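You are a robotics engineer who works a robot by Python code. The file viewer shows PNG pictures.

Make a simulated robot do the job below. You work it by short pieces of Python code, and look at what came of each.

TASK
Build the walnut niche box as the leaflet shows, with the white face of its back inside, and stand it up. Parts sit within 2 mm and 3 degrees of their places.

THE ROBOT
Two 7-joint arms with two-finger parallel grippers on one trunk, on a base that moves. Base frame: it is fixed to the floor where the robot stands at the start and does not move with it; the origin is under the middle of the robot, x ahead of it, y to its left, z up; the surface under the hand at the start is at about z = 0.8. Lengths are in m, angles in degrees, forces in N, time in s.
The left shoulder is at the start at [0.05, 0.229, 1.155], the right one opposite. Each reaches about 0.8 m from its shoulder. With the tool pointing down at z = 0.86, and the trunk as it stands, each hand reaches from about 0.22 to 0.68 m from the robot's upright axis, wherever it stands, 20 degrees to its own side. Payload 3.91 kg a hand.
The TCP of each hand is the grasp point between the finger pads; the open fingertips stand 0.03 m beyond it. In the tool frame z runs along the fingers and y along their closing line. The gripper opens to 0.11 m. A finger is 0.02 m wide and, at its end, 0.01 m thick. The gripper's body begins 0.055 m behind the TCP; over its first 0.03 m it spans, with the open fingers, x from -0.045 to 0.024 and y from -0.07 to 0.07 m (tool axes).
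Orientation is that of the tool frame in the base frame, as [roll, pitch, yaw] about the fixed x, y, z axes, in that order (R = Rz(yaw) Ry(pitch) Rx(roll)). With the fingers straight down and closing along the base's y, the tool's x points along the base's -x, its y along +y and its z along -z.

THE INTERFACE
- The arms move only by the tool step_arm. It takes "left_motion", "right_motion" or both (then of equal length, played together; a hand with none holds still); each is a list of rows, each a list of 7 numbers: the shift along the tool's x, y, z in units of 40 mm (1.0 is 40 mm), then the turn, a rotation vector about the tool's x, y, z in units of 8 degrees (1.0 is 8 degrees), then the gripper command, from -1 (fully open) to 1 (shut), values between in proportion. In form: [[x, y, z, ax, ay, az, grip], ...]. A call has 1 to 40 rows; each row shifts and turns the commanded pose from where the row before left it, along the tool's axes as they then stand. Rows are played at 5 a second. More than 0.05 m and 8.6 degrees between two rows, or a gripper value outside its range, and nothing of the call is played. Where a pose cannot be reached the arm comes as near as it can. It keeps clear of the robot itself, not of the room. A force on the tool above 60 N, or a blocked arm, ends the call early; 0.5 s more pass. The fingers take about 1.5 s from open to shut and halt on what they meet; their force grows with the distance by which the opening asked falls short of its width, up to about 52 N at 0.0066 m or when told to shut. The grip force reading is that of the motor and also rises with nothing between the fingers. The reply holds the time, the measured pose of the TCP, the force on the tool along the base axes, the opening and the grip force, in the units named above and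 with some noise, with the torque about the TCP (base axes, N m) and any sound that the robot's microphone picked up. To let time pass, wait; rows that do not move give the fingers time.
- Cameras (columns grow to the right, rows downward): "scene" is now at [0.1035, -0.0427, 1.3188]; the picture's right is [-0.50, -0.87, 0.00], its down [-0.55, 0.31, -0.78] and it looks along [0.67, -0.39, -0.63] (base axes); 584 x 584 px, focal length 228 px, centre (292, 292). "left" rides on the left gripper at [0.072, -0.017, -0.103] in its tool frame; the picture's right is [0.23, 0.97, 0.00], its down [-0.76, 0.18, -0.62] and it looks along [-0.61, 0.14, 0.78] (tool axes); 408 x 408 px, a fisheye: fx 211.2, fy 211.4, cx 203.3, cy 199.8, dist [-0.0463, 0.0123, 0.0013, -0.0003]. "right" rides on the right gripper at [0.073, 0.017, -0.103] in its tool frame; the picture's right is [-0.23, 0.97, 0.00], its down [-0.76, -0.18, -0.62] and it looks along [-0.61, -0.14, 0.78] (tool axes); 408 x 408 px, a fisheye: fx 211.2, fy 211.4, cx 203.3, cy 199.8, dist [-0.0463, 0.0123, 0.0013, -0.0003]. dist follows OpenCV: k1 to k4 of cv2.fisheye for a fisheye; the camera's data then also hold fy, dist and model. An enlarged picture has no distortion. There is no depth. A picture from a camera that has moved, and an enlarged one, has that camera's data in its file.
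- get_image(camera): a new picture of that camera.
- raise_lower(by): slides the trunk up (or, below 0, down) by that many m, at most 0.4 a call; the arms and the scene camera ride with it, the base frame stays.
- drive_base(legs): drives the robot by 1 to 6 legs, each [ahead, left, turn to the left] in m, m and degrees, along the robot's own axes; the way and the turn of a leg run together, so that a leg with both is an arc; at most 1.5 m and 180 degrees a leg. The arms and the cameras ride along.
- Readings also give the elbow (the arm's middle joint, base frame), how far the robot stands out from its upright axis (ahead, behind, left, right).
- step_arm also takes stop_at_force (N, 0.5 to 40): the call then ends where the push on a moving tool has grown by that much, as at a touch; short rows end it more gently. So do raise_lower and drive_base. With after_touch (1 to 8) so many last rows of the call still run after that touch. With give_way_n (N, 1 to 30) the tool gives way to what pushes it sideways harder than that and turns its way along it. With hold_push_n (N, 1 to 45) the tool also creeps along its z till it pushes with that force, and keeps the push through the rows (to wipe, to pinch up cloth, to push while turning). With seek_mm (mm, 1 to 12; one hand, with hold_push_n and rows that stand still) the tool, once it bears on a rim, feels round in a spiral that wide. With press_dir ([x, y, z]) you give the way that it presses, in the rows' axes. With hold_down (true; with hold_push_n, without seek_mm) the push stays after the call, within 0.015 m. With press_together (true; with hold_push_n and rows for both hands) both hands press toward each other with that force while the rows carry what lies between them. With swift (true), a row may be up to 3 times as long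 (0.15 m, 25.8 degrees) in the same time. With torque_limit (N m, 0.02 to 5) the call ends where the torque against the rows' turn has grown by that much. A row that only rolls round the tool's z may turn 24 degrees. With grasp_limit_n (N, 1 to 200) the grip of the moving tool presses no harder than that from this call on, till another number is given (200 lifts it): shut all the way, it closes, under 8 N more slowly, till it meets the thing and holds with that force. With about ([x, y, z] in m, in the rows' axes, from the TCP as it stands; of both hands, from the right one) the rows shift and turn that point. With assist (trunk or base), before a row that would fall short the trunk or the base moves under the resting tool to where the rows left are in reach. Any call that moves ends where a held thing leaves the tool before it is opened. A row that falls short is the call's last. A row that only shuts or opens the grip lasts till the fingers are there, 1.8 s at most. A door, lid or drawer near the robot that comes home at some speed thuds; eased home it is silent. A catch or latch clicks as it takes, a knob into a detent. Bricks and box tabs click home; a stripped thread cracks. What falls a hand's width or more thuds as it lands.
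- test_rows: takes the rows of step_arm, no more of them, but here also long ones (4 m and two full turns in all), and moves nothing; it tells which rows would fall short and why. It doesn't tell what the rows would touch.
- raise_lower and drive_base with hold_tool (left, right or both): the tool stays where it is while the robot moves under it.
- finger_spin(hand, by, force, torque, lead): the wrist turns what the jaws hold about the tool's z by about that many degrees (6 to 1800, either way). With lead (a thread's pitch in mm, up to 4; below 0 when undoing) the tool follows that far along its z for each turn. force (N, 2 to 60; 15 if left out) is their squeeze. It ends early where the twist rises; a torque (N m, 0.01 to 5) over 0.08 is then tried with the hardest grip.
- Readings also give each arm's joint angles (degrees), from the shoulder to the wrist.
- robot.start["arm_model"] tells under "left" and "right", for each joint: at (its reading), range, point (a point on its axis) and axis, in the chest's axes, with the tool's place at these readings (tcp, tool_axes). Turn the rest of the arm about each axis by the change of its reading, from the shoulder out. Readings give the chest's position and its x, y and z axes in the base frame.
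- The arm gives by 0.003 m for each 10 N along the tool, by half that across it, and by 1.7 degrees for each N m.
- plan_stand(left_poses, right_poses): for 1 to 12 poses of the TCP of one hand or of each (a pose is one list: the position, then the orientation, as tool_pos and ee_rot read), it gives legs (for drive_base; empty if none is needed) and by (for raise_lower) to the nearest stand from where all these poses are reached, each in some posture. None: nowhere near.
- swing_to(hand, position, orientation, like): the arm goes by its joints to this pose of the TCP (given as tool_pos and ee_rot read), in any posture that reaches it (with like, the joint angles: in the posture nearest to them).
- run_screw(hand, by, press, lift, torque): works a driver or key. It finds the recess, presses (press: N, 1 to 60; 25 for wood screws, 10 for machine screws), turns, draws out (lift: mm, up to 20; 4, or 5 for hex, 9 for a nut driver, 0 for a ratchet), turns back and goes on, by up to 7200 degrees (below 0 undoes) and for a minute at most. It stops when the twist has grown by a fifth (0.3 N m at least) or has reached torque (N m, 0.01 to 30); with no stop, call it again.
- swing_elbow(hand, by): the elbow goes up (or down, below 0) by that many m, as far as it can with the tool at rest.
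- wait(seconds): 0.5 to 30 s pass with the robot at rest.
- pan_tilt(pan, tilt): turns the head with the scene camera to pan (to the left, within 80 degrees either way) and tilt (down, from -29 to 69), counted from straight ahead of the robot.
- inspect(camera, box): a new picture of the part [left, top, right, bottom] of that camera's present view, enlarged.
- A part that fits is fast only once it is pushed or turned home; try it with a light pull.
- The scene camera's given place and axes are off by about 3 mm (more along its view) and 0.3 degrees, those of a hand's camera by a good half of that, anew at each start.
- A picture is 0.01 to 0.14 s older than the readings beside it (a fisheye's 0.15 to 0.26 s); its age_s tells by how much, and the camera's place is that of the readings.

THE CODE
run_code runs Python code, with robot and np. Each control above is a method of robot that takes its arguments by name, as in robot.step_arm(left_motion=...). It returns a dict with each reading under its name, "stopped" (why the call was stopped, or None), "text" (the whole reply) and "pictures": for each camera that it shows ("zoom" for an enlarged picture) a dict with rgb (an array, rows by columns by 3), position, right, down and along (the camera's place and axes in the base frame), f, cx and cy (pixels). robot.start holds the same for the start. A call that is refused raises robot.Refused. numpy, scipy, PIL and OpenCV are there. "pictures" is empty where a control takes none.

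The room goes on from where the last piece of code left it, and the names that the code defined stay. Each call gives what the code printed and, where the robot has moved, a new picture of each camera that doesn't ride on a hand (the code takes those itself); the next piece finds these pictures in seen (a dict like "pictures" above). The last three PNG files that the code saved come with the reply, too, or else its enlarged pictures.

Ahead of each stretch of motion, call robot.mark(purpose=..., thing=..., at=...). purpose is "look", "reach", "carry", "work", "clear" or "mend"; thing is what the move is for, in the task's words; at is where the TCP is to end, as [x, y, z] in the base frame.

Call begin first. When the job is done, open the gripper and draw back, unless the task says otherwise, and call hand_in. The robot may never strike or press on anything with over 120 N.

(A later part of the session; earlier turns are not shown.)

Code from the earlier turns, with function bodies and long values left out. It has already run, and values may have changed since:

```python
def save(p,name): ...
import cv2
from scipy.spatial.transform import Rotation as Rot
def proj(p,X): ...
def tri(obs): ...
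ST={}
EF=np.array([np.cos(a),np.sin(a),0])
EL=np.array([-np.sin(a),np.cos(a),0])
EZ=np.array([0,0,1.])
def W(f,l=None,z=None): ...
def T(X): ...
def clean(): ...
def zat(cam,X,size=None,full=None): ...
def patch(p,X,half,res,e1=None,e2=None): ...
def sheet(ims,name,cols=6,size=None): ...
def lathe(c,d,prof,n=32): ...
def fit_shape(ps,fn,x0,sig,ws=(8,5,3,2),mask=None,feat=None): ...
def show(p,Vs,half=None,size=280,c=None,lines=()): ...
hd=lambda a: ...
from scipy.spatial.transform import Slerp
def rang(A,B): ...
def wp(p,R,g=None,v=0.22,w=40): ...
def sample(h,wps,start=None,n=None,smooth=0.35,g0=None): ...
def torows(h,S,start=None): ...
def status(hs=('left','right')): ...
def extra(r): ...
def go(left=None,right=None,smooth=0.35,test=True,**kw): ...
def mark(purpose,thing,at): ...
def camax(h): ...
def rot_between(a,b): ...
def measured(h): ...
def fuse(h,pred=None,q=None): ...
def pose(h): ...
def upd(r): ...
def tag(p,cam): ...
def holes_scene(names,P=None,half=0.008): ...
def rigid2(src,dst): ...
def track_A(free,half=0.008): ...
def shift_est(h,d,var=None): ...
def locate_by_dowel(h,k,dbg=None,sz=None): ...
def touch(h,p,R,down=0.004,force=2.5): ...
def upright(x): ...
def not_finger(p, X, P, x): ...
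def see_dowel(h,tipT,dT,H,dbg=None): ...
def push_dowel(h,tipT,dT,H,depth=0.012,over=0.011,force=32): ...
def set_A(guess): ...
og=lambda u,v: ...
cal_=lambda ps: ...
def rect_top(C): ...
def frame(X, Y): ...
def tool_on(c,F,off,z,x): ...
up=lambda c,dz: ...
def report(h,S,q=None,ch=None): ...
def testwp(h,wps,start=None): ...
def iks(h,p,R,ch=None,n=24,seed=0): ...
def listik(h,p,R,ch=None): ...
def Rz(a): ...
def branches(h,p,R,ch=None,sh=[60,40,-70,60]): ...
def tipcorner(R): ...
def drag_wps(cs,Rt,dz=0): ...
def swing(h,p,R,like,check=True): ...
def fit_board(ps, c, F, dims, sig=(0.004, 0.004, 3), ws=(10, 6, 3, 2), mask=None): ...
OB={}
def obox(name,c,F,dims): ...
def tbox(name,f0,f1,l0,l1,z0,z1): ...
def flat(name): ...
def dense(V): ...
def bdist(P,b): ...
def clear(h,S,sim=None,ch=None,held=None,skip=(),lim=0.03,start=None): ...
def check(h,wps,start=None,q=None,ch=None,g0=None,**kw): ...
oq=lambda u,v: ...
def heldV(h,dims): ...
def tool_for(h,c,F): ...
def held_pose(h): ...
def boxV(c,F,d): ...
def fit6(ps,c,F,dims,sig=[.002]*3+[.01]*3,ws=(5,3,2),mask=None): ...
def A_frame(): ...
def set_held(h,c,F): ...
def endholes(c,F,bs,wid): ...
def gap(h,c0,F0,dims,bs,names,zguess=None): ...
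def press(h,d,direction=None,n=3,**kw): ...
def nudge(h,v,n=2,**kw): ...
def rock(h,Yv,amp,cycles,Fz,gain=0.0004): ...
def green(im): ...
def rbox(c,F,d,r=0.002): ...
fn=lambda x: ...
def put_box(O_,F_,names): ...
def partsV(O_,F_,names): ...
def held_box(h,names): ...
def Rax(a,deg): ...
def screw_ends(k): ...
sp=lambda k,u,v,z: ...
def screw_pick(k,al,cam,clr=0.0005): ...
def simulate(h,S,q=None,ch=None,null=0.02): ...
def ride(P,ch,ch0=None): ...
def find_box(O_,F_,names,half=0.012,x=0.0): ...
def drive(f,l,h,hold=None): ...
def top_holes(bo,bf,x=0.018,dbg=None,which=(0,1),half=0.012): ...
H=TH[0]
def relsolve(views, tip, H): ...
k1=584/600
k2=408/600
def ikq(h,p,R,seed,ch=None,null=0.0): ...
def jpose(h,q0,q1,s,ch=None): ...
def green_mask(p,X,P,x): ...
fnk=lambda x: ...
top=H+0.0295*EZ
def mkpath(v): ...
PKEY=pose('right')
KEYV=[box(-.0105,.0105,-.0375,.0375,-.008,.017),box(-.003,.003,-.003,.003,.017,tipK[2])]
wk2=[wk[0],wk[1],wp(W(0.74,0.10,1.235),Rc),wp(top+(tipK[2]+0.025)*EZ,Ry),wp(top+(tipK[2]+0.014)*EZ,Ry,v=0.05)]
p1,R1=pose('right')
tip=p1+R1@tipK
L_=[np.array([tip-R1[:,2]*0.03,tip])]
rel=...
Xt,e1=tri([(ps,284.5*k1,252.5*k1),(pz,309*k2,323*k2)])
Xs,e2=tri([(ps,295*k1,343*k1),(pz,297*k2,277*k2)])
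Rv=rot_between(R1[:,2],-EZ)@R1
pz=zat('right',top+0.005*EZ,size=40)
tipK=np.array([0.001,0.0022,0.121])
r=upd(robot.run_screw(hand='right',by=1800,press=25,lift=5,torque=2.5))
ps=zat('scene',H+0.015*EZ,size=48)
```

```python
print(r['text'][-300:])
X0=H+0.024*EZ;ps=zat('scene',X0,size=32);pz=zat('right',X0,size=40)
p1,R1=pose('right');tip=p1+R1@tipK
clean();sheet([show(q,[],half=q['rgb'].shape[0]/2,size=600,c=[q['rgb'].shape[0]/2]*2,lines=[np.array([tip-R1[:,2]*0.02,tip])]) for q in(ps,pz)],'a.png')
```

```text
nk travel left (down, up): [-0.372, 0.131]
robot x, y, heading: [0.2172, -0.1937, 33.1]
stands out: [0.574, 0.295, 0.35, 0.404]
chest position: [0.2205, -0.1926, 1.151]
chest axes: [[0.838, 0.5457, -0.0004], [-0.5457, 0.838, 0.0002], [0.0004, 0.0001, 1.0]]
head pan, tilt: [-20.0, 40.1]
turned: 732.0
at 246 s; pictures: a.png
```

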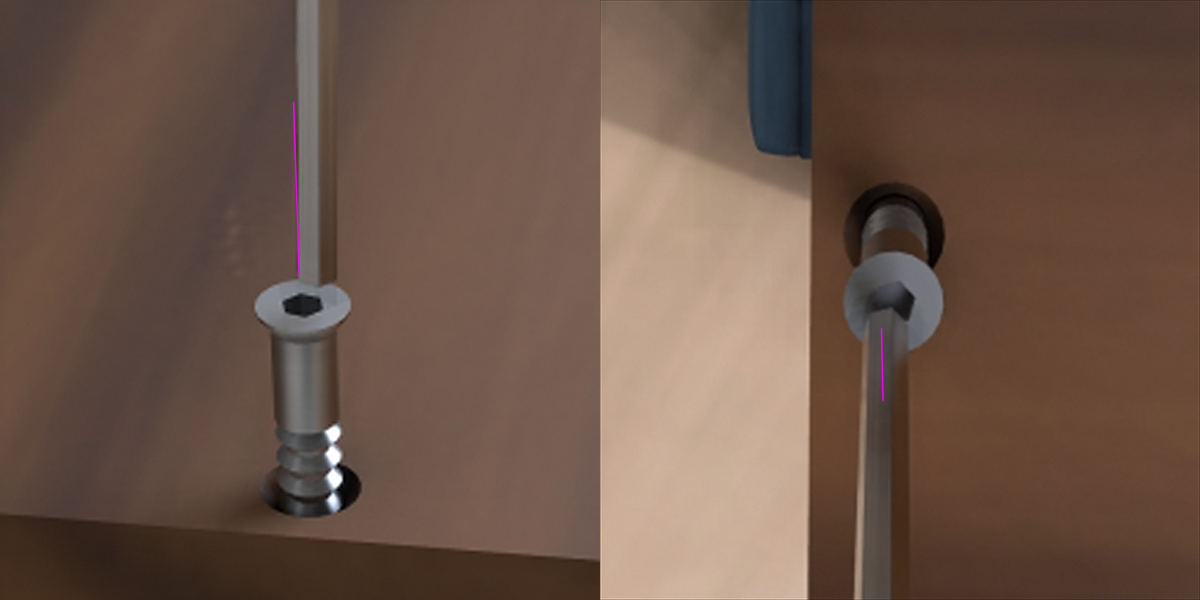

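```python
Xt,e1=tri([(ps,318*k1,276*k1),(pz,285.5*k2,326*k2)]);Xs,e2=tri([(ps,303*k1,305*k1),(pz,293*k2,301*k2)]);print('clicked',T(Xt-Xs)*1000,R1.T@(Xt-p1),T(Xs-H),e1,e2)
def gray_disc(p,X0,dirs,rng,step=0.00025):
    # score: grey, bright ring (r 3..4.4 mm) against the brown wood outside (r 6 mm)
    im=cv2.GaussianBlur(p['rgb'].astype(np.float32),(0,0),0.8);g=(im[...,2]-0.55*im[...,0]).astype(np.float32)
    th=np.linspace(0,2*np.pi,40,endpoint=False);ring=np.cos(th)[:,None]*EF+np.sin(th)[:,None]*EL
    a,b=np.meshgrid(np.arange(-rng[0],rng[0],step),np.arange(-rng[1],rng[1],step));C=X0+a.reshape(-1,1)*dirs[0]+b.reshape(-1,1)*dirs[1]
    def m(r):
        uv=proj(p,(C[:,None]+r*ring).reshape(-1,3)).reshape(len(C),-1,2).astype(np.float32);return cv2.remap(g,uv[...,0]-.5,uv[...,1]-.5,cv2.INTER_LINEAR)
    s=(np.minimum(m(0.0045),m(0.0035))-m(0.0056)).mean(1);return C[s.argmax()],s.max()
def see_head(H,h0,dbg=None,hand='right'):
    X0=H+h0*EZ;ps=zat('scene',X0,size=40);rt=ps['right']*[1,1,0];rt/=np.linalg.norm(rt)
    X1,s1=gray_disc(ps,X0,(rt,EZ),(0.004,0.008));pz=zat(hand,X1,size=44)
    X2,s2=gray_disc(pz,X1,(EF,EL),(0.008,0.008))
    p1,R1=pose(hand);tip=p1+R1@tipK
    Xs,e=tri([(ps,*proj(ps,X1)[0]),(pz,*proj(pz,X2)[0])])
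    if dbg is not None: dbg+=[show(q,[lathe(X,EZ,[(0,.005)])],half=q['rgb'].shape[0]*0.4,size=400,lines=[np.array([tip-R1[:,2]*0.015,tip])]) for q,X in((ps,X1),(pz,X2))]
    print('head height %.1f'%((X1-H)[2]*1000),'hand-head',np.round(T(X2-X1)*1000,1),'tip-head',np.round(T(tip-X2)*1000,1),'scores',round(s1),round(s2))
    return X1,X2
dbg=[];H=Xs*[1,1,0]+H*[0,0,1];X1,X2=see_head(H,0.024,dbg);clean();sheet(dbg,'a.png')
```

```text
clicked [ 0.2555 -1.619   3.8648] [-0.      0.0027  0.1217] [-0.0008  0.      0.0234] [0.0008884397021990277, 0.0008884397021991365] [0.0005940404080245211, 0.000594040408024525]
head height 23.5 hand-head [-0.7  0.5  0. ] tip-head [-0.4 -1.3  4.5] scores 47 47
at 246 s; pictures: a.png
```

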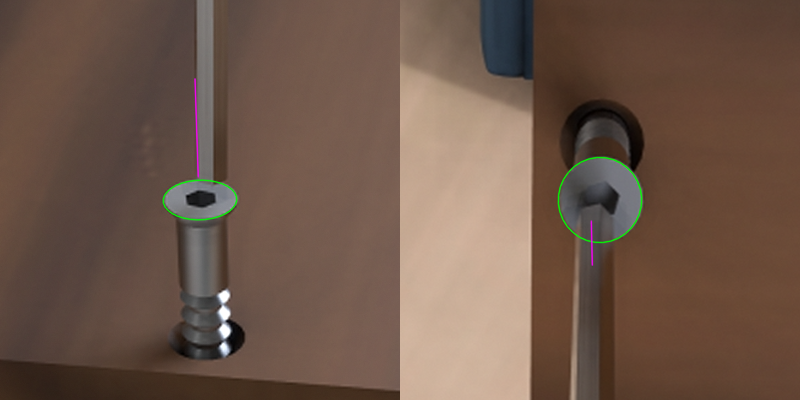

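```python
tipK=np.array([0.0004,0.0025,0.1215])
def aim_key(X2,hand='right',over=0.0045):
    p1,R1=pose(hand);Rv=rot_between(R1[:,2],-EZ)@R1;tgt=X2+over*EZ-Rv@tipK;tip=p1+R1@tipK
    if np.linalg.norm((tip-X2)[:2])<0.0008 and rang(R1,Rv)<0.7 and 0.0035<(tip-X2)[2]<0.009: return
    w=[wp(tgt,Rv,v=0.02,w=10)]
    if (tip-X2)[2]<0.002: w=[wp(p1+(0.004-(tip-X2)[2])*EZ,R1,v=0.02)]+w
    go(**{hand:w},smooth=0.2)
def screw_run(H,X1,X2,by,torque=2.5,dbg=None,press=25):
    aim_key(X2);mark('work','screw',X2+(tipK[2]-0.008)*EZ)
    t0=ST['time_s'];r=upd(robot.run_screw(hand='right',by=by,press=press,lift=5,torque=torque));extra(r);fuse('right');upd(robot.wait(seconds=0.5))
    tr=float([l for l in r['text'].split('\n') if l.startswith('turned')][0].split(':')[1].split()[0]) if 'turned:' in r['text'] else 0
    print('t %.0f'%(ST['time_s']-t0),'qR',np.round(ST['right_joint angles']).astype(int).tolist(),'FL',np.round(T(ST['left_force']),1),'ML',np.round(T(ST['left_wrist_torque']),2),'w',ST['right_grip_width'])
    X1n,X2n=see_head(H,max(0,(X1-H)[2]-tr/360*0.003),dbg);return X1n,X2n,r
dbg=[]
for i in range(2):
    X1,X2,r=screw_run(H,X1,X2,2400,dbg=dbg)
    if r['stopped']: break
clean();sheet(dbg,'a.png',cols=4)
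```

```text
>>  turned: 499.0 | stopped: the bit has found no recess
t 63 qR [136, 28, -106, 88, 128, -100, 7] FL [-0.4  0.7 -1.8] ML [-0.08  0.36  0.  ] w 0.0751
head height 19.3 hand-head [-1.5 -1.7  0. ] tip-head [-2.8 -0.3  0.3] scores 29 34
at 310 s; pictures: scene, a.png
```

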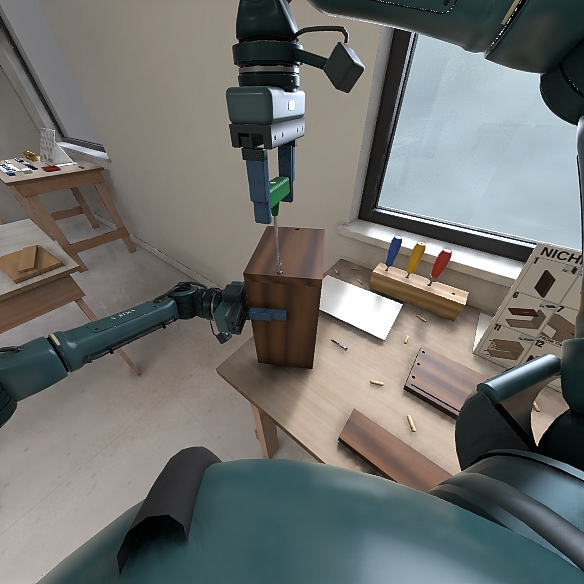

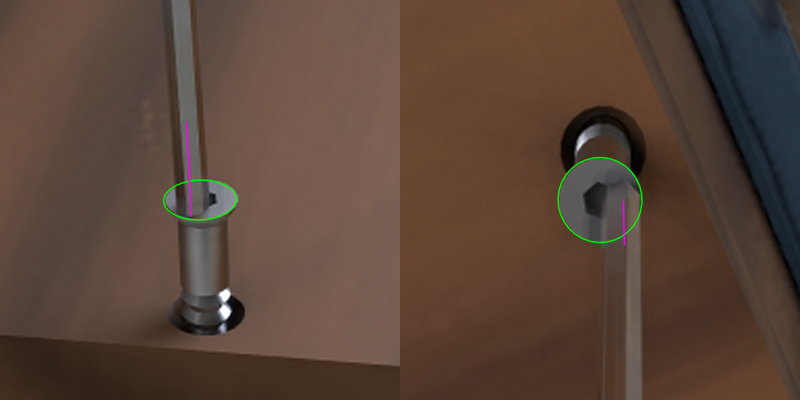

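```python
dbg=[]
for i in range(2):
    X1,X2,r=screw_run(H,X1,X2,2400,dbg=dbg)
    if r['stopped'] and 'recess' not in r['stopped']: break
clean();sheet(dbg,'a.png',cols=4)
```

```text
>>  turned: 671.0 | stopped: the bit has found no recess
t 67 qR [126, 30, -94, 88, 122, -105, -130] FL [-0.3 -1.2 -1.9] ML [-0.09  0.34 -0.12] w 0.0751
head height 14.0 hand-head [-0.5 -0.5  0. ] tip-head [ 0.3 -0.5 -0.2] scores 37 24
>>  turned: 188.0
t 58 qR [136, 28, -108, 87, 130, -99, 154] FL [-0.6  0.2 -3.2] ML [-0.33  0.3  -0.04] w 0.0751
head height 12.4 hand-head [-1.2  0.3  0. ] tip-head [ 1.5 -1.3  2.9] scores 47 50
at 437 s; pictures: scene, a.png
```

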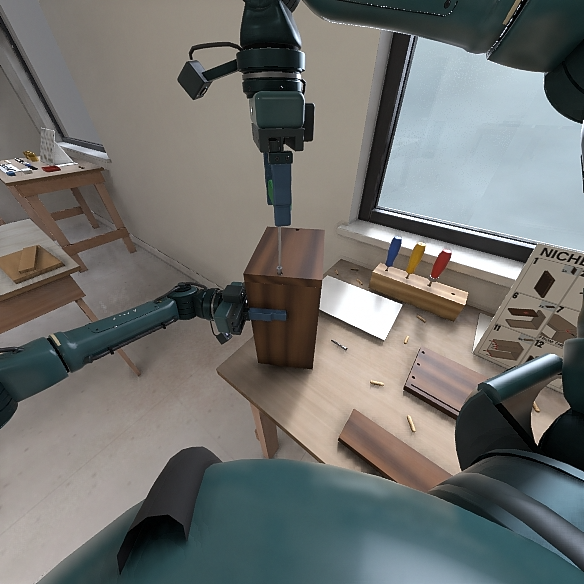

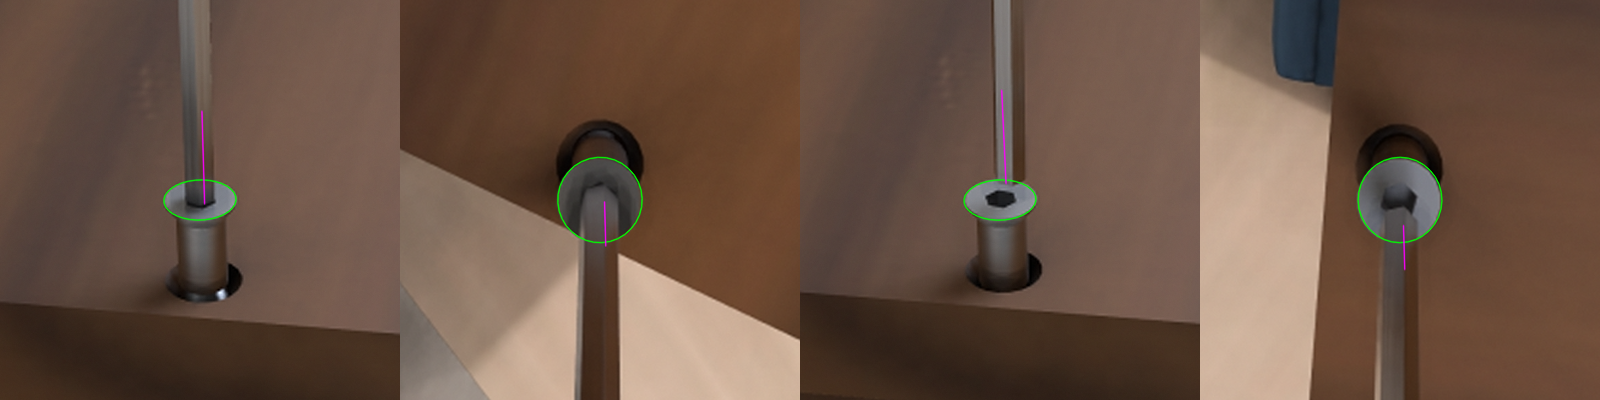

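```python
p1,R1=pose('right');tip=p1+R1@tipK
pz=zat('right',tip-0.0*EZ,size=24);pz2=zat('right',tip+0.045*EZ,size=68);ps=zat('scene',tip,size=16)
def hexp(c,R,ang,af=0.004,L=0.0):
    th=np.radians(ang+np.arange(6)*60);r=af/np.sqrt(3);ring=c+r*(np.cos(th)[:,None]*R[:,0]+np.sin(th)[:,None]*R[:,1]);return np.vstack([ring,ring-L*R[:,2]])
clean();sheet([show(q,[hexp(tip,R1,0,L=0.09)],half=q['rgb'].shape[0]/2,size=500,c=[q['rgb'].shape[0]/2]*2) for q in(pz,pz2,ps)]+[cv2.resize(q['rgb'],(500,500),interpolation=cv2.INTER_CUBIC) for q in(pz,pz2,ps)],'a.png',cols=3)
```

```text
at 437 s; pictures: a.png
```

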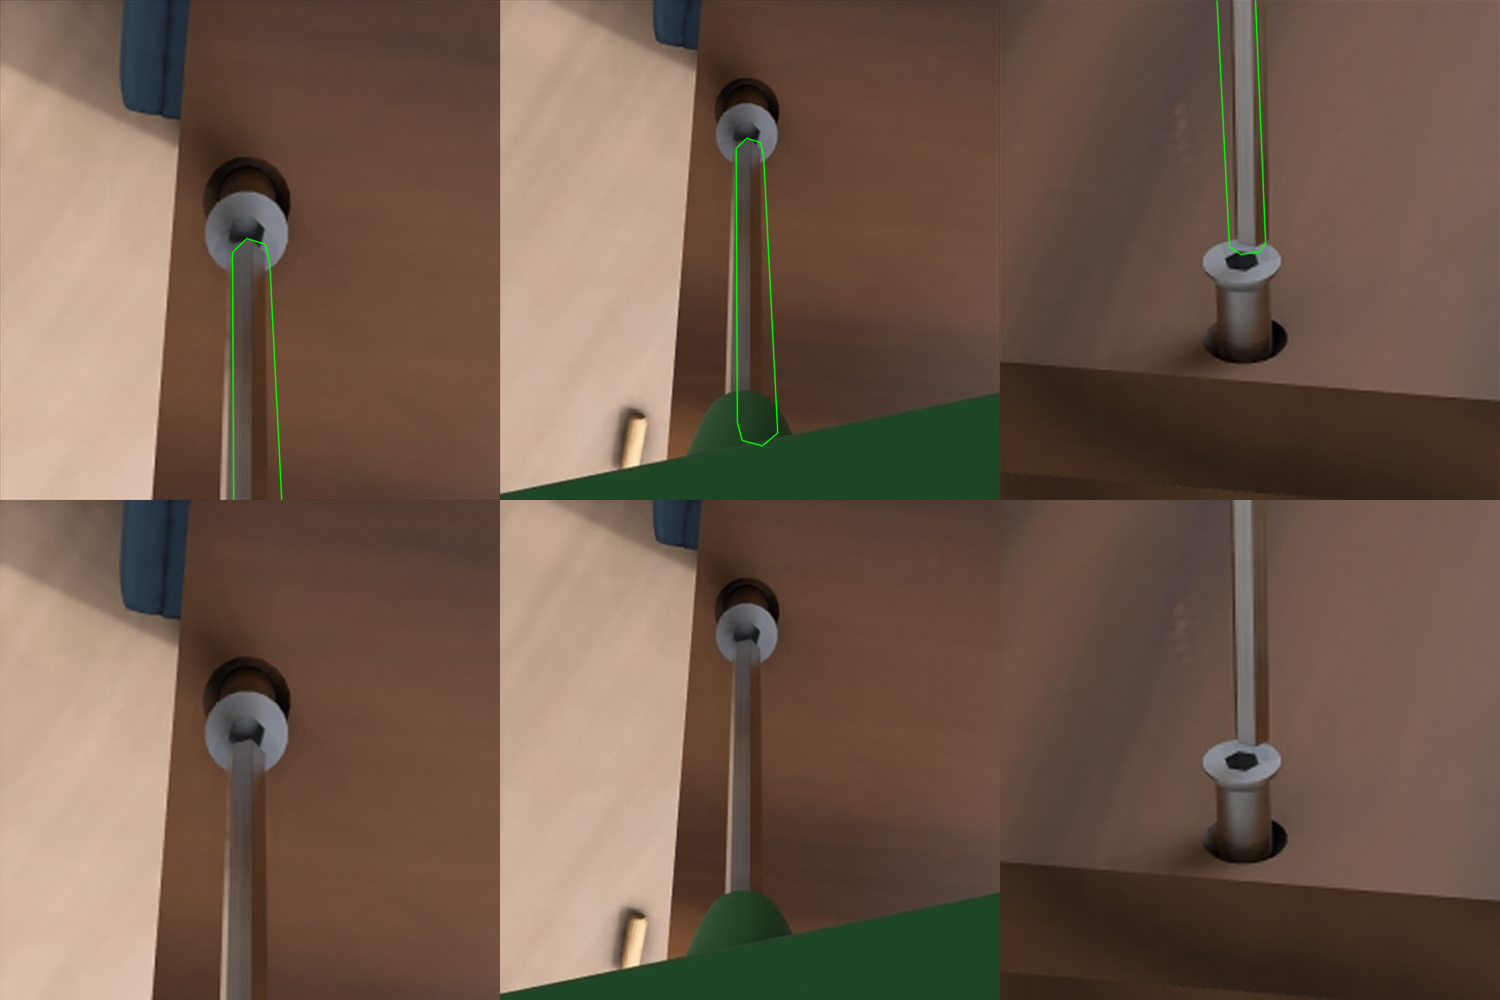

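```python
tipK=np.array([0.0004,0.0021,0.1215])
def socket(X1):
    ps=zat('scene',X1,size=64);im,P=patch(ps,X1,0.0036,0.00005,e1=EF,e2=EL);g=im.astype(float).mean(2)
    r=np.linalg.norm(P-X1,axis=2);hi=np.median(g[(r>0.003)&(r<0.0036)]);lo=np.percentile(g[r<0.0015],30)
    w=np.clip((hi-g)/(hi-lo),0,1)*(r<0.0031);w=np.clip((w-0.25)*2,0,1);c=(P*w[...,None]).sum((0,1))/w.sum()
    d=T((P-c).reshape(-1,3));z=(d[:,0]+1j*d[:,1]);m=(w.ravel()*(z/np.maximum(abs(z),1e-9))**6*abs(z)**2).sum()
    return c,np.degrees(np.angle(m))/6,im
def key_az(R): return np.degrees(np.arctan2(*T(R[:,0])[[1,0]]))
def roll_rows(deg,step,dz=0.0):
    n=max(1,int(np.ceil(abs(deg)/step)));return [[0,0,dz/n/0.04,0,0,deg/n/8,1.0]]*n
def roll(rows,**kw):
    p,R=pose('right');tip=p+R@tipK
    r=upd(robot.step_arm(right_motion=rows,about=[float(v) for v in tipK],**kw));extra(r)
    if r['stopped'] or 'hold_push_n' in kw: fuse('right')
    else:
        for w in rows: tip=tip+R@np.array(w[:3])*0.04;R=R@Rot.from_rotvec(np.radians(np.array(w[3:6])*8)).as_matrix()
        fuse('right',tip-R@tipK,0.0003)
    return r
mark('work','screw',X2+tipK[2]*EZ)
aim_key(X2,over=0.005)
r=roll(roll_rows(-150-ST['right_joint angles'][6],23));upd(robot.wait(seconds=0.5));status(['right'])
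dbg=[];X1,X2=see_head(H,(X1-H)[2],dbg);c,a,im=socket(X1);print(np.round(T(c-X1)*1000,2),a,key_az(pose('right')[1]))
clean();sheet(dbg+[im],'a.png',size=400)
```

```text
right T [ 609.3  213.5 1220.3] z [ 0.     0.005 -1.   ] x [0.102 0.995 0.005] F [ 0.  -0.8 -1. ] M [-0.02  0.    0.01] w 0.0751 gf 51.6 q [124, 30, -89, 88, 120, -108, -143] el [ 0.74 -0.04  1.31]
head height 12.7 hand-head [-1.3  0.5  0. ] tip-head [-0.6 -0.3  4.8] scores 52 27
[-0.1  -0.02  0.  ] -8.145145274110552 84.15586353610654
at 442 s; pictures: scene, a.png
```

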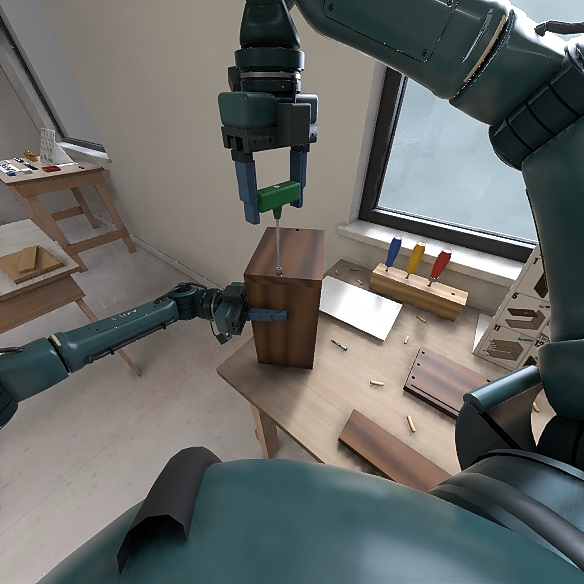

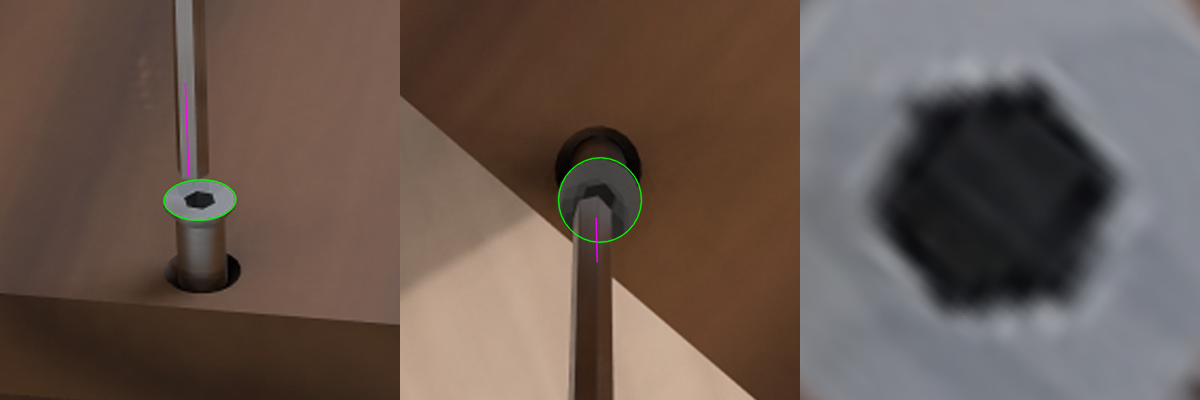

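```python
def shaft_off(p,tip,R,dirv,s0=0.007,s1=0.022,rng=0.002,tilt_=0.0):
    im=cv2.GaussianBlur(p['rgb'].astype(np.float32),(0,0),0.6);ring=hexp(tip,R,0)[:6];uv=proj(p,ring)
    ax=proj(p,tip-0.02*R[:,2])[0]-proj(p,tip)[0];ax/=np.linalg.norm(ax);n=np.array([-ax[1],ax[0]]);k=uv@n;E=ring[[k.argmin(),k.argmax()]]
    offs=np.arange(-rng,rng,0.00005);s=np.linspace(s0,s1,16);sc=[]
    for o in offs:
        t=[]
        for e in E:
            U=proj(p,e+o*dirv-s[:,None]*(R[:,2]+tilt_*R[:,1]))-0.5
            g=cv2.remap(im,*(U+0.7*n).astype(np.float32).T[:,None,:],cv2.INTER_LINEAR)-cv2.remap(im,*(U-0.7*n).astype(np.float32).T[:,None,:],cv2.INTER_LINEAR)
            t.append(np.linalg.norm(g[0],axis=1).mean())
        sc.append(np.sqrt(t[0])+np.sqrt(t[1]))
    return offs[int(np.argmax(sc))]
def see_tip(X1,X2,dbg=None):
    global tipK
    p1,R1=pose('right');tip=p1+R1@tipK;ps=zat('scene',tip,size=64);pz=zat('right',tip,size=60)
    oy=shaft_off(pz,tip,R1,R1[:,1],0.012,0.03,tilt_=0.012);tipK=tipK+[0,oy,0];tip=p1+R1@tipK
    rt=ps['right']*[1,1,0];rt/=np.linalg.norm(rt);tip_h=tip+(X1-X2);oh=shaft_off(ps,tip_h,R1,rt,0.002,0.015,tilt_=0.012)
    rel=tip-X2;A=np.array([R1[:2,1]/0.15,R1[:2,0]/0.35,rt[:2]/0.2]);d=np.linalg.lstsq(A,np.array([0,0,oh/0.2]),rcond=None)[0];rel[:2]+=d
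    print('tip y %.2f head-view off %.2f rel'%(tipK[1]*1000,oh*1000),np.round(T(rel)*1000,2))
    if dbg is not None: dbg+=[show(ps,[hexp(tip_h+oh*rt,R1,0,L=0.015)],half=110,size=400),show(pz,[hexp(tip,R1,0,L=0.03)],half=100,size=400)]
    return rel
dbg=[];rel=see_tip(X1,X2,dbg);clean();sheet(dbg,'a.png')
```

```text
tip y 1.75 head-view off -0.20 rel [-0.98 -0.09  4.82]
at 442 s; pictures: a.png
```

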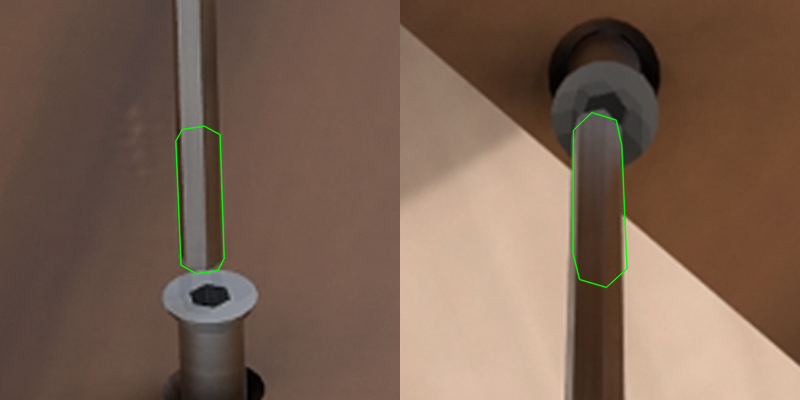

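```python
_hexp=hexp
def hexp(c,R,ang,af=0.004,L=0.0): return _hexp(c,R,ang+30,af,L)
rel=see_tip(X1,X2)
def seat_key(rel,a,lead=3):
    p1,R1=pose('right');tip=p1+R1@tipK;d=(key_az(R1)+30-a+30)%60-30-lead   # clockwise roll that leaves the key just short of the match
    R2=Rz(-d)@rot_between(R1[:,2],-EZ)@R1;t2=tip-rel+0.002*EZ
    go(right=[wp(t2-R2@tipK,R2,v=0.015,w=40)],smooth=0.1);return pose('right')[0][2]-0.002
z0=seat_key(rel,a)
r=roll([[0,0,0,0,0,0,1]]*2+roll_rows(12,3),hold_push_n=12,torque_limit=1.5)
print('sunk',np.round((z0-measured('right')[0][2])*1000,1),np.round(T(ST['right_force']),1),np.round(T(ST['right_wrist_torque']),2))
ps=zat('scene',X1,size=64);clean();sheet([show(ps,[],half=110,size=400,c=proj(ps,X1)[0])],'a.png')
```

```text
tip y 1.70 head-view off -0.15 rel [-1.03 -0.13  4.82]
sunk 0.0 [ 0.3 -0.1 12.6] [-0.05 -0.03  0.05]
at 444 s; pictures: scene, a.png
```

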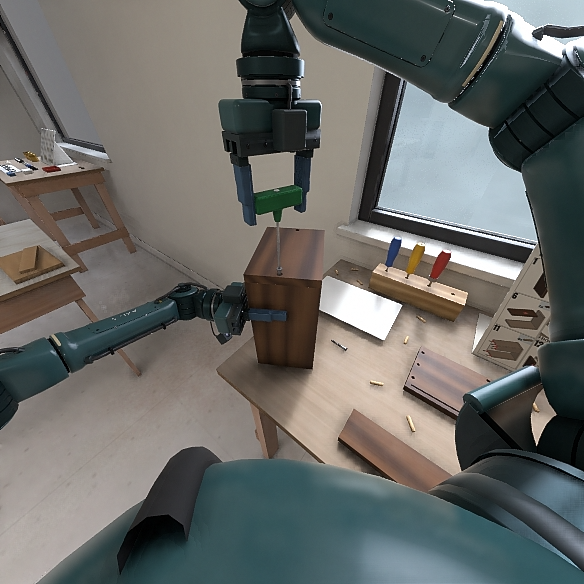

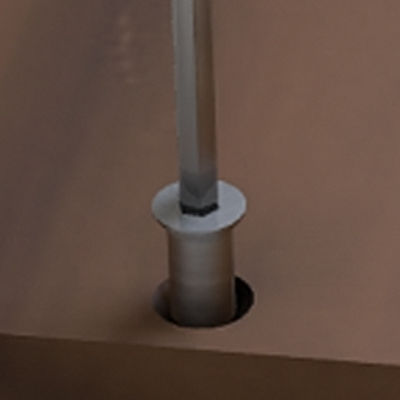

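```python
dbg=[];X1,X2=see_head(H,(X1-H)[2]);p1,R1=pose('right');tip=p1+R1@tipK
pz=zat('right',X2,size=60);ps=zat('scene',X1,size=64)
dbg=[show(pz,[hexp(tip,R1,0,L=0.01),lathe(X2,EZ,[(0,.005)])],half=50,size=500,c=proj(pz,X2)[0]),show(pz,[],half=50,size=500,c=proj(pz,X2)[0]),show(ps,[],half=50,size=500,c=proj(ps,X1)[0])]
clean();sheet(dbg,'a.png')
```

```text
head height 11.9 hand-head [ 0.3 -0.7  0. ] tip-head [0.5 0.9 0.7] scores 36 20
at 444 s; pictures: a.png
```

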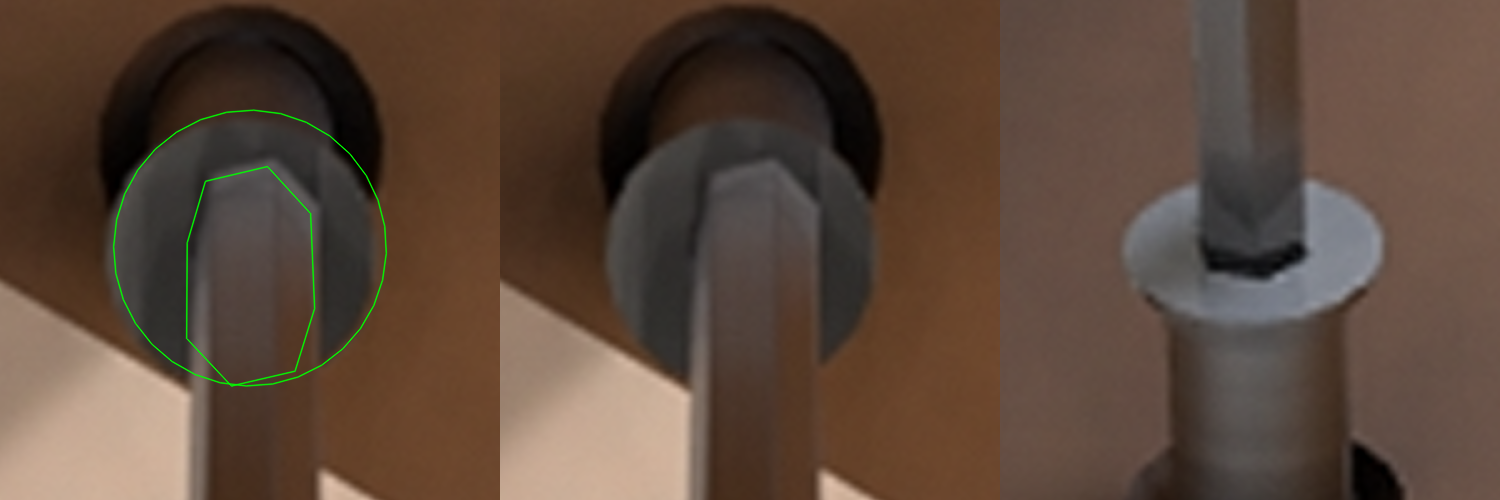

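```python
rows=[[-0.0013/0.04,-0.0005/0.04,0,0,0,-1.0,1.0],[0,0,0,0,0,-1.0,1]]+roll_rows(24,3)
r=roll(rows,hold_push_n=10,torque_limit=1.5)
print('sunk',np.round((z0-measured('right')[0][2])*1000,1),np.round(T(ST['right_force']),1),np.round(T(ST['right_wrist_torque']),2))
pz=zat('right',X2,size=60);ps=zat('scene',X1,size=64)
clean();sheet([show(pz,[],half=50,size=500,c=proj(pz,X2)[0]),show(ps,[],half=50,size=500,c=proj(ps,X1)[0])],'a.png')
```

```text
sunk 3.4 [-0.4  0.   8.3] [-0.15  0.02  0.7 ]
at 447 s; pictures: scene, a.png
```

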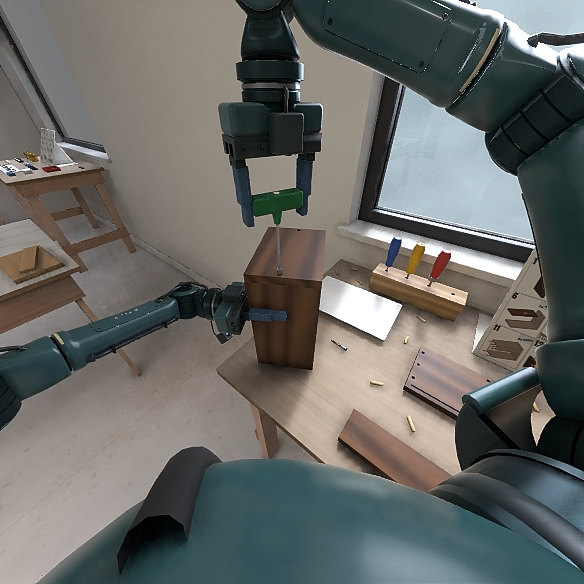

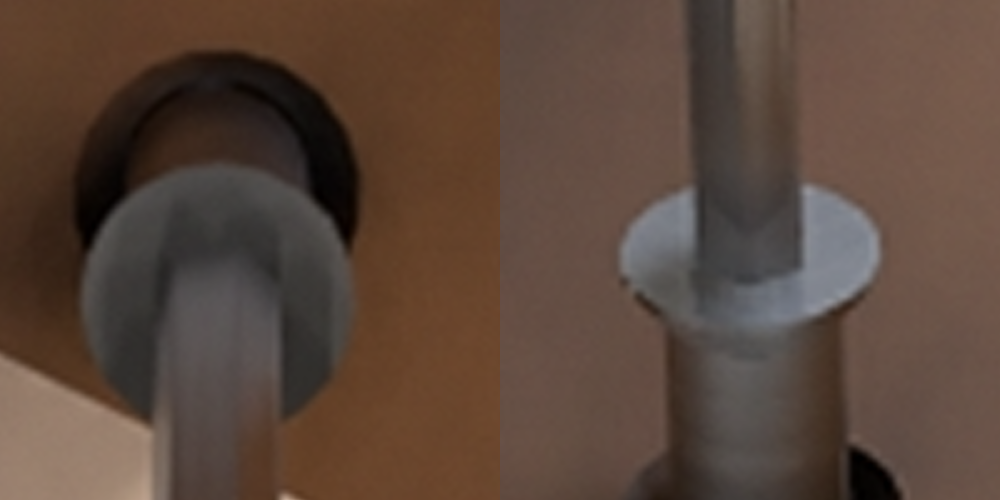

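```python
def stroke(deg=None,step=22,push=15,tl=1.2):
    deg=min(deg or 999,163-ST['right_joint angles'][6])
    r=roll(roll_rows(deg,step)+[[0,0,0,0,0,0,1]],hold_push_n=push,torque_limit=tl)
    print('stroke',round(deg),'F',np.round(T(ST['right_force']),1),'M',np.round(T(ST['right_wrist_torque']),2),'ML',np.round(T(ST['left_wrist_torque']),2),'q',np.round(ST['right_joint angles']).astype(int).tolist(),'t',ST['time_s']);return r
r=stroke()
dbg=[];X1,X2=see_head(H,0.0095,dbg);clean();sheet(dbg,'a.png')
```

```text
stroke 288 F [ 0.  -1.4 13.2] M [-0.15 -0.01  0.79] ML [-0.12  0.25 -0.63] q [145, 25, -122, 90, 138, -90, 150] t 450.3
head height 9.2 hand-head [-1.8 -2.   0. ] tip-head [-0.2 -0.  -2. ] scores 37 47
at 450 s; pictures: scene, a.png
```

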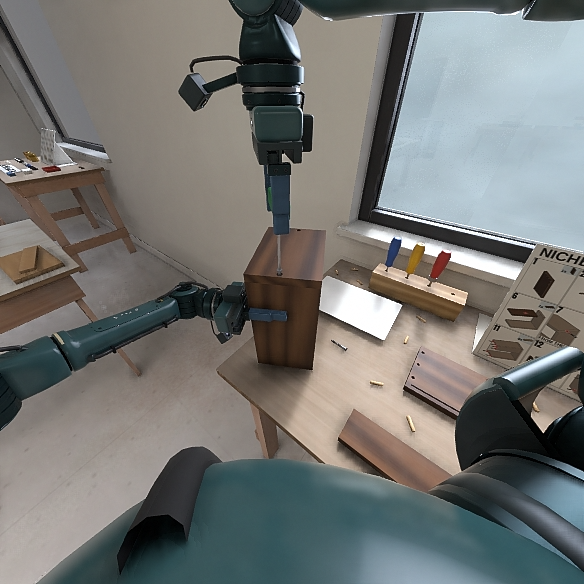

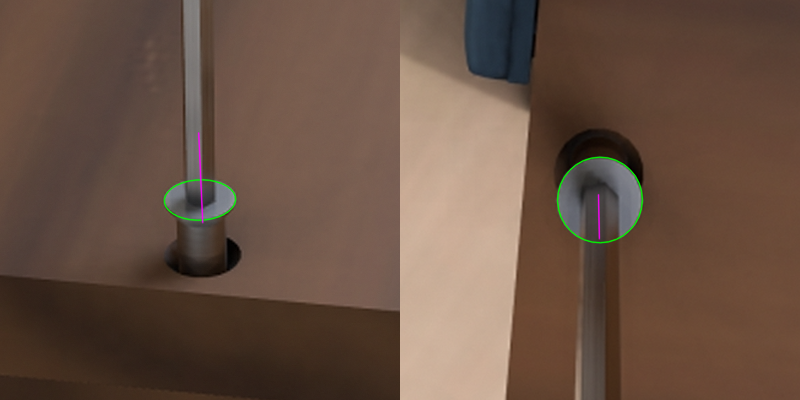

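```python
def twist(): return T(ST['right_wrist_torque'])[2]
def back(flats=5):
    f=max(0,T(ST['right_force'])[2]);up=0.0065+0.0004*f;deg=60*flats+6
    rows=[[0,0,-0.3*up/0.04,0,0,-4/8,1.0],[0,0,-0.35*up/0.04,0,0,0,1.0],[0,0,-0.35*up/0.04,0,0,0,1.0],[0,0,0,0,0,0,1.0]]+roll_rows(-(deg-4),23)
    return roll(rows)
def contact_rel(X1):
    X1n,X2n=see_head(H,(X1-H)[2]);p1,R1=pose('right');pz=zat('right',X2n,size=60)
    x,e=fit_shape([pz],lambda x:lathe(X2n+W(x[0],x[1],0),EZ,[(0,.005),(-.0001,.005)]),[0,0],[.001,.001],ws=(4,2.5,2));X2n=X2n+W(x[0],x[1],0)
    tip=p1+R1@tipK;o=pz['position'];t2=o+(tip-o)*(X2n[2]-o[2])/(tip[2]-o[2]);return t2-X2n,X1n,X2n
def engage(X1,tries=3):
    r=roll([[0,0,0.002/0.04,0,0,0,1]]+[[0,0,0,0,0,0,1]]+roll_rows(20,4),hold_push_n=10,torque_limit=1.5)
    for i in range(tries):
        if twist()>0.35: return True
        rel,_,_=contact_rel(X1);print('not in; rel',np.round(T(rel)*1000,2));v=-pose('right')[1].T@rel/0.04
        r=roll([[float(v[0]),float(v[1]),0,0,0,-1.25,1.0],[0,0,0,0,0,-1.25,1],[0,0,0,0,0,-1.25,1]]+roll_rows(36,4),hold_push_n=9,torque_limit=1.5)
    return twist()>0.35
for i in range(2):
    back()
    if not engage(X1): print('failed');break
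    r=stroke();X1,X2=see_head(H,(X1-H)[2]-0.0025)
    if r['stopped']: break
dbg=[];X1,X2=see_head(H,(X1-H)[2],dbg);clean();sheet(dbg,'a.png')
```

```text
stroke 287 F [-1.6 -1.2 13.7] M [-0.19  0.12  0.81] ML [-0.15  0.3  -0.63] q [147, 24, -125, 90, 140, -89, 148] t 460.0
head height 7.2 hand-head [-1.8 -0.3  0. ] tip-head [ 0.2 -0.8 -3.7] scores 37 53
stroke 286 F [-0.8 -1.7 15.9] M [-0.24  0.06  0.86] ML [-0.15  0.37 -0.67] q [146, 25, -123, 91, 139, -89, 150] t 470.2
head height 4.3 hand-head [-1.  -1.7  0. ] tip-head [-0.  -0.4 -2.9] scores 39 46
head height 4.3 hand-head [-1.  -1.7  0. ] tip-head [-0.  -0.4 -2.9] scores 39 49
at 470 s; pictures: scene, a.png
```

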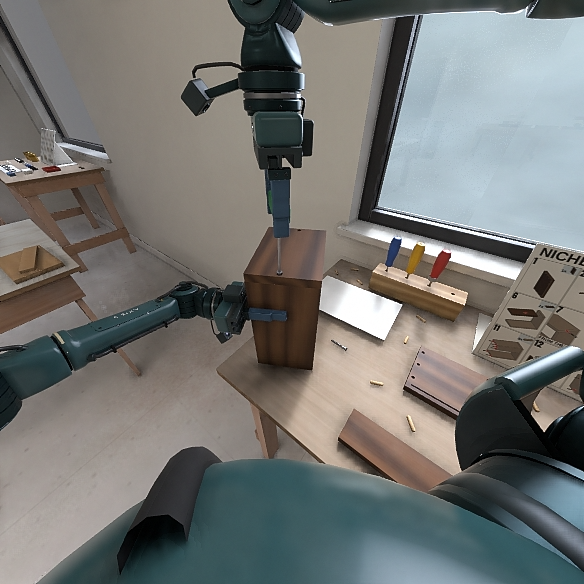

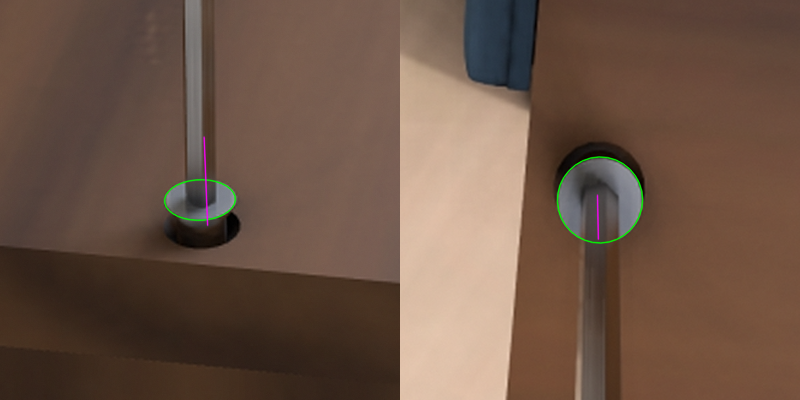

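```python
def settle_twist():
    return roll(roll_rows(8,4),hold_push_n=14,torque_limit=1.2)
for i in range(2):
    back()
    if not engage(X1): print('failed');break
    if twist()<0.7: settle_twist()
    print('twist before',twist());r=stroke(step=14 if i==0 else 7,tl=0.45);X1,X2=see_head(H,max(0,(X1-H)[2]-0.0025))
    if r['stopped']: break
dbg=[];X1,X2=see_head(H,(X1-H)[2],dbg);clean();sheet(dbg,'a.png')
```

```text
twist before 0.96
stroke 287 F [-1.1 -3.1 16.5] M [-0.33  0.2   1.03] ML [-0.2   0.37 -0.88] q [147, 24, -125, 91, 140, -88, 149] t 481.5
head height 2.0 hand-head [-2.5 -1.7  0. ] tip-head [ 0.3  0.1 -1.7] scores 43 44
twist before 1.03
Traceback (most recent call last):
  File "code110", line 8, in <module>
    print('twist before',twist());r=stroke(step=14 if i==0 else 7,tl=0.45);X1,X2=see_head(H,max(0,(X1-H)[2]-0.0025))
                                    ~~~~~~^^^^^^^^^^^^^^^^^^^^^^^^^^^^^^^^
  File "code108", line 4, in stroke
    r=roll(roll_rows(deg,step)+[[0,0,0,0,0,0,1]],hold_push_n=push,torque_limit=tl)
  File "code103", line 14, in roll
    r=upd(robot.step_arm(right_motion=rows,about=[float(v) for v in tipK],**kw));extra(r)
          ~~~~~~~~~~~~~~^^^^^^^^^^^^^^^^^^^^^^^^^^^^^^^^^^^^^^^^^^^^^^^^^^^^^^^
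Refused: the rows must be a list of 1 to 40 entries
at 488 s; pictures: scene, 990_zoom.png, 992_zoom.png
```

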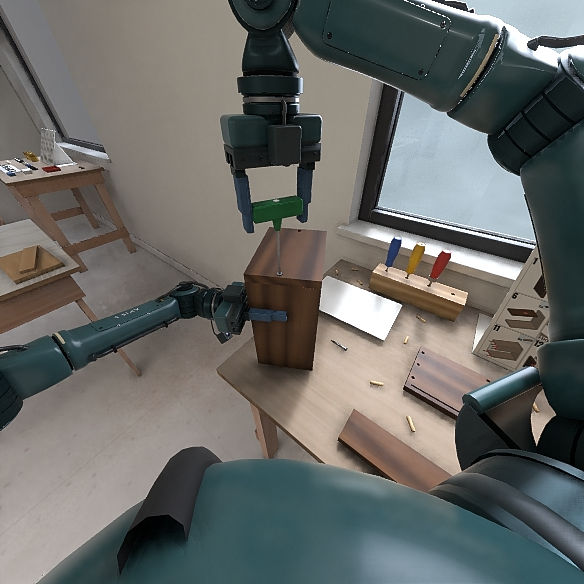

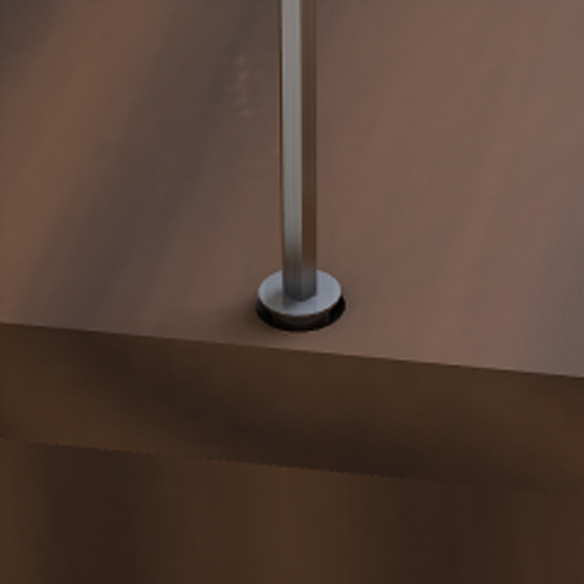

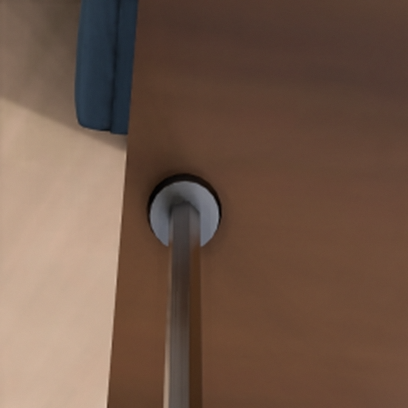

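```python
r=stroke(step=8,tl=0.45)
dbg=[];X1,X2=see_head(H,0.0,dbg);dbg.append(zat('scene',H,size=40)['rgb']);clean();sheet(dbg,'a.png',size=450)
```

```text
>>  stopped in row 33 (right hand): the torque grew by the amount asked; the commanded pose is now the measured one
stroke 285 F [0.8 0.2 0.1] M [ 0.01 -0.1   0.  ] ML [ 0.02  0.36 -0.01] q [141, 28, -117, 92, 134, -91, 115] t 494.9
head height -0.8 hand-head [-2.3 -1.   0. ] tip-head [-0.2 -0.  -1.3] scores 43 68
at 495 s; pictures: scene, a.png
```

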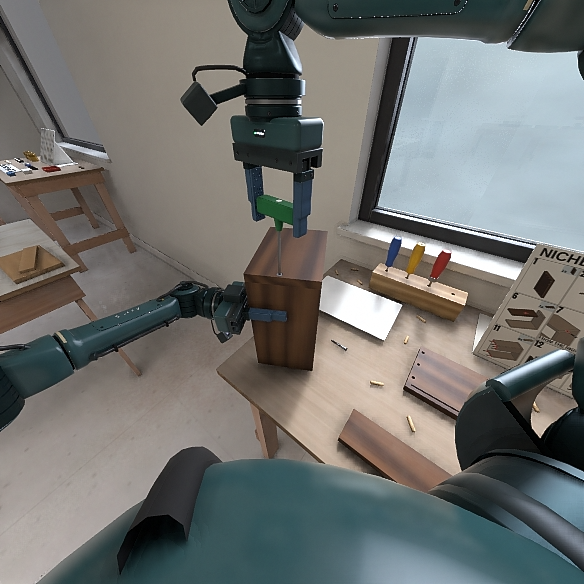

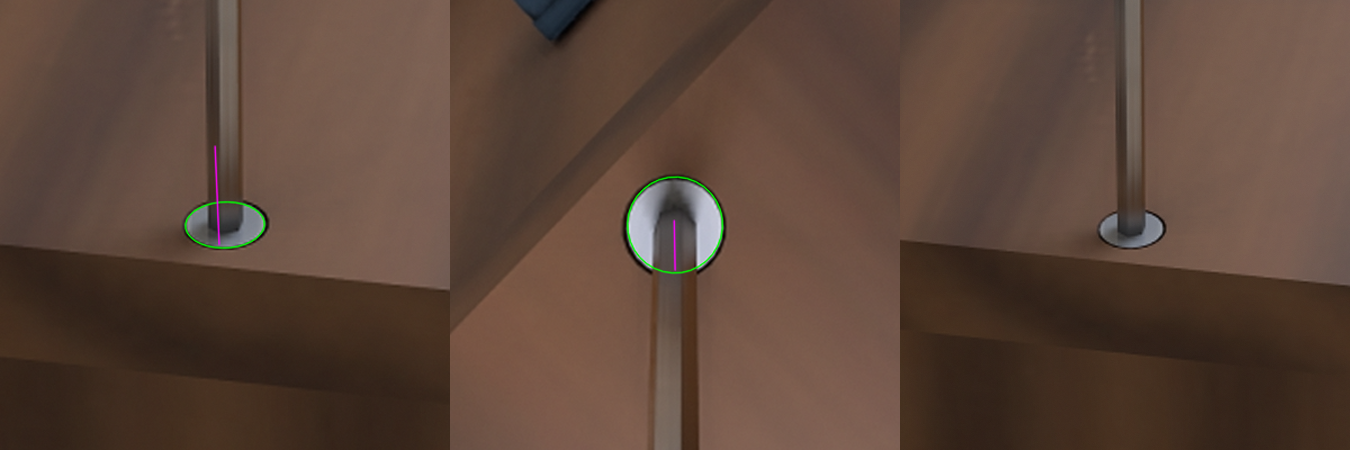

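```python
OB.pop('screw',None);bo,bf=held_pose('left');put_box(bo,bf,['A','bot'])
p1,R1=pose('right');pk0,Rk0=PKEY;print(key_az(R1),key_az(Rk0))
def slerp(A,B,s): return Slerp([0,1],Rot.from_matrix([A,B]))(s).as_matrix()
RH=W(1.0778,-0.0702,0.87)
pb=RH+0.010*EZ-Rk0@tipK
def back_path(v):
    return [wp(p1+0.03*EZ,R1,v=0.06),wp(W(*v[:3]),Rax(hd(v[6]+90),-v[7])@slerp(R1,Rk0,0.3)),wp(W(*v[3:6]),Rax(hd(v[6]+90),-v[8])@slerp(R1,Rk0,0.7)),wp(pb+W(-0.01,0,0.012),Rk0),wp(pb,Rk0,v=0.06)]
for v in([0.74,0.06,1.24,0.92,-0.03,1.07,90,0,0],[0.76,0.06,1.23,0.93,-0.02,1.07,60,20,15],[0.78,0.08,1.23,0.94,-0.02,1.08,20,25,20]):
    s=check('right',back_path(v),held=KEYV,lim=0.025);print(s['q'][:,1].max());print(robot.test_rows(right_motion=torows('right',sample('right',back_path(v))))['text'][:200])
```

```text
176.23700879065487 90.25333230305975
right n 20 err 0.0 margin 3 elbow z min 1.19 q end [110, 68, -118, 43, 101, -90, 120]
right clear: held-xA 1@0, held-rack 9@19, held-xbot 19@0
82.92994447651242
every row is in reach
right n 20 err 0.0 margin 13 elbow z min 1.16 q end [109, 69, -115, 43, 100, -90, 120]
right clear: held-xA 1@0, held-rack 9@19, held-xbot 19@0, finger-drivers 24@16
90.23406983524829
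every row is in reach
right n 20 err 0.0 margin 12 elbow z min 1.17 q end [110, 69, -117, 43, 101, -90, 120]
right clear: held-xA 1@0, held-rack 9@19, held-xbot 19@0, finger-drivers 25@16
88.23261457566288
every row is in reach
at 495 s; pictures: scene
```

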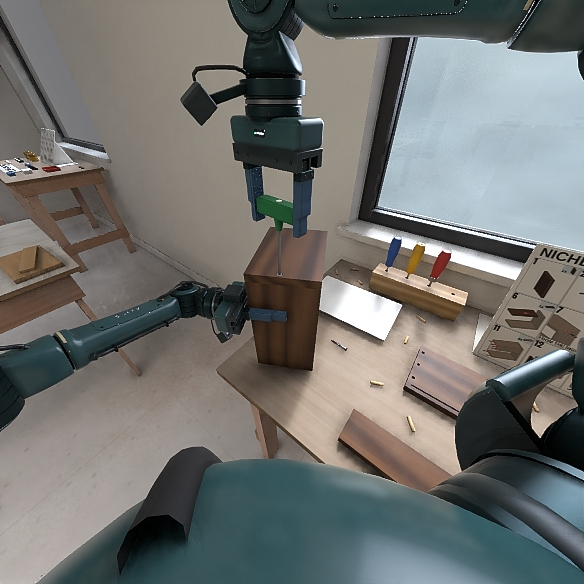

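```python
mark('carry','hex key',pk0)
go(right=back_path([0.74,0.06,1.24,0.92,-0.03,1.07,90,0,0]));upd(robot.wait(seconds=0.5));status(['right'])
p1,R1=pose('right');tip=p1+R1@tipK;ps=zat('scene',RH,size=64);pz=zat('right',RH,size=60)
clean();sheet([show(q,[hexp(tip,R1,0,L=0.02),lathe(RH,EZ,[(0,.005)])],half=q['rgb'].shape[0]/4,size=500,c=proj(q,RH)[0]) for q in(ps,pz)],'a.png')
```

```text
right T [1077.1  -70.1 1000.7] z [-0.009 -0.01  -1.   ] x [-0.009  1.    -0.01 ] F [ 0.3 -0.4 -1.5] M [-0.02 -0.01 -0.02] w 0.0751 gf 52.0 q [111, 67, -121, 41, 104, -89, 119] el [ 0.8  -0.19  1.19]
at 500 s; pictures: scene, a.png
```

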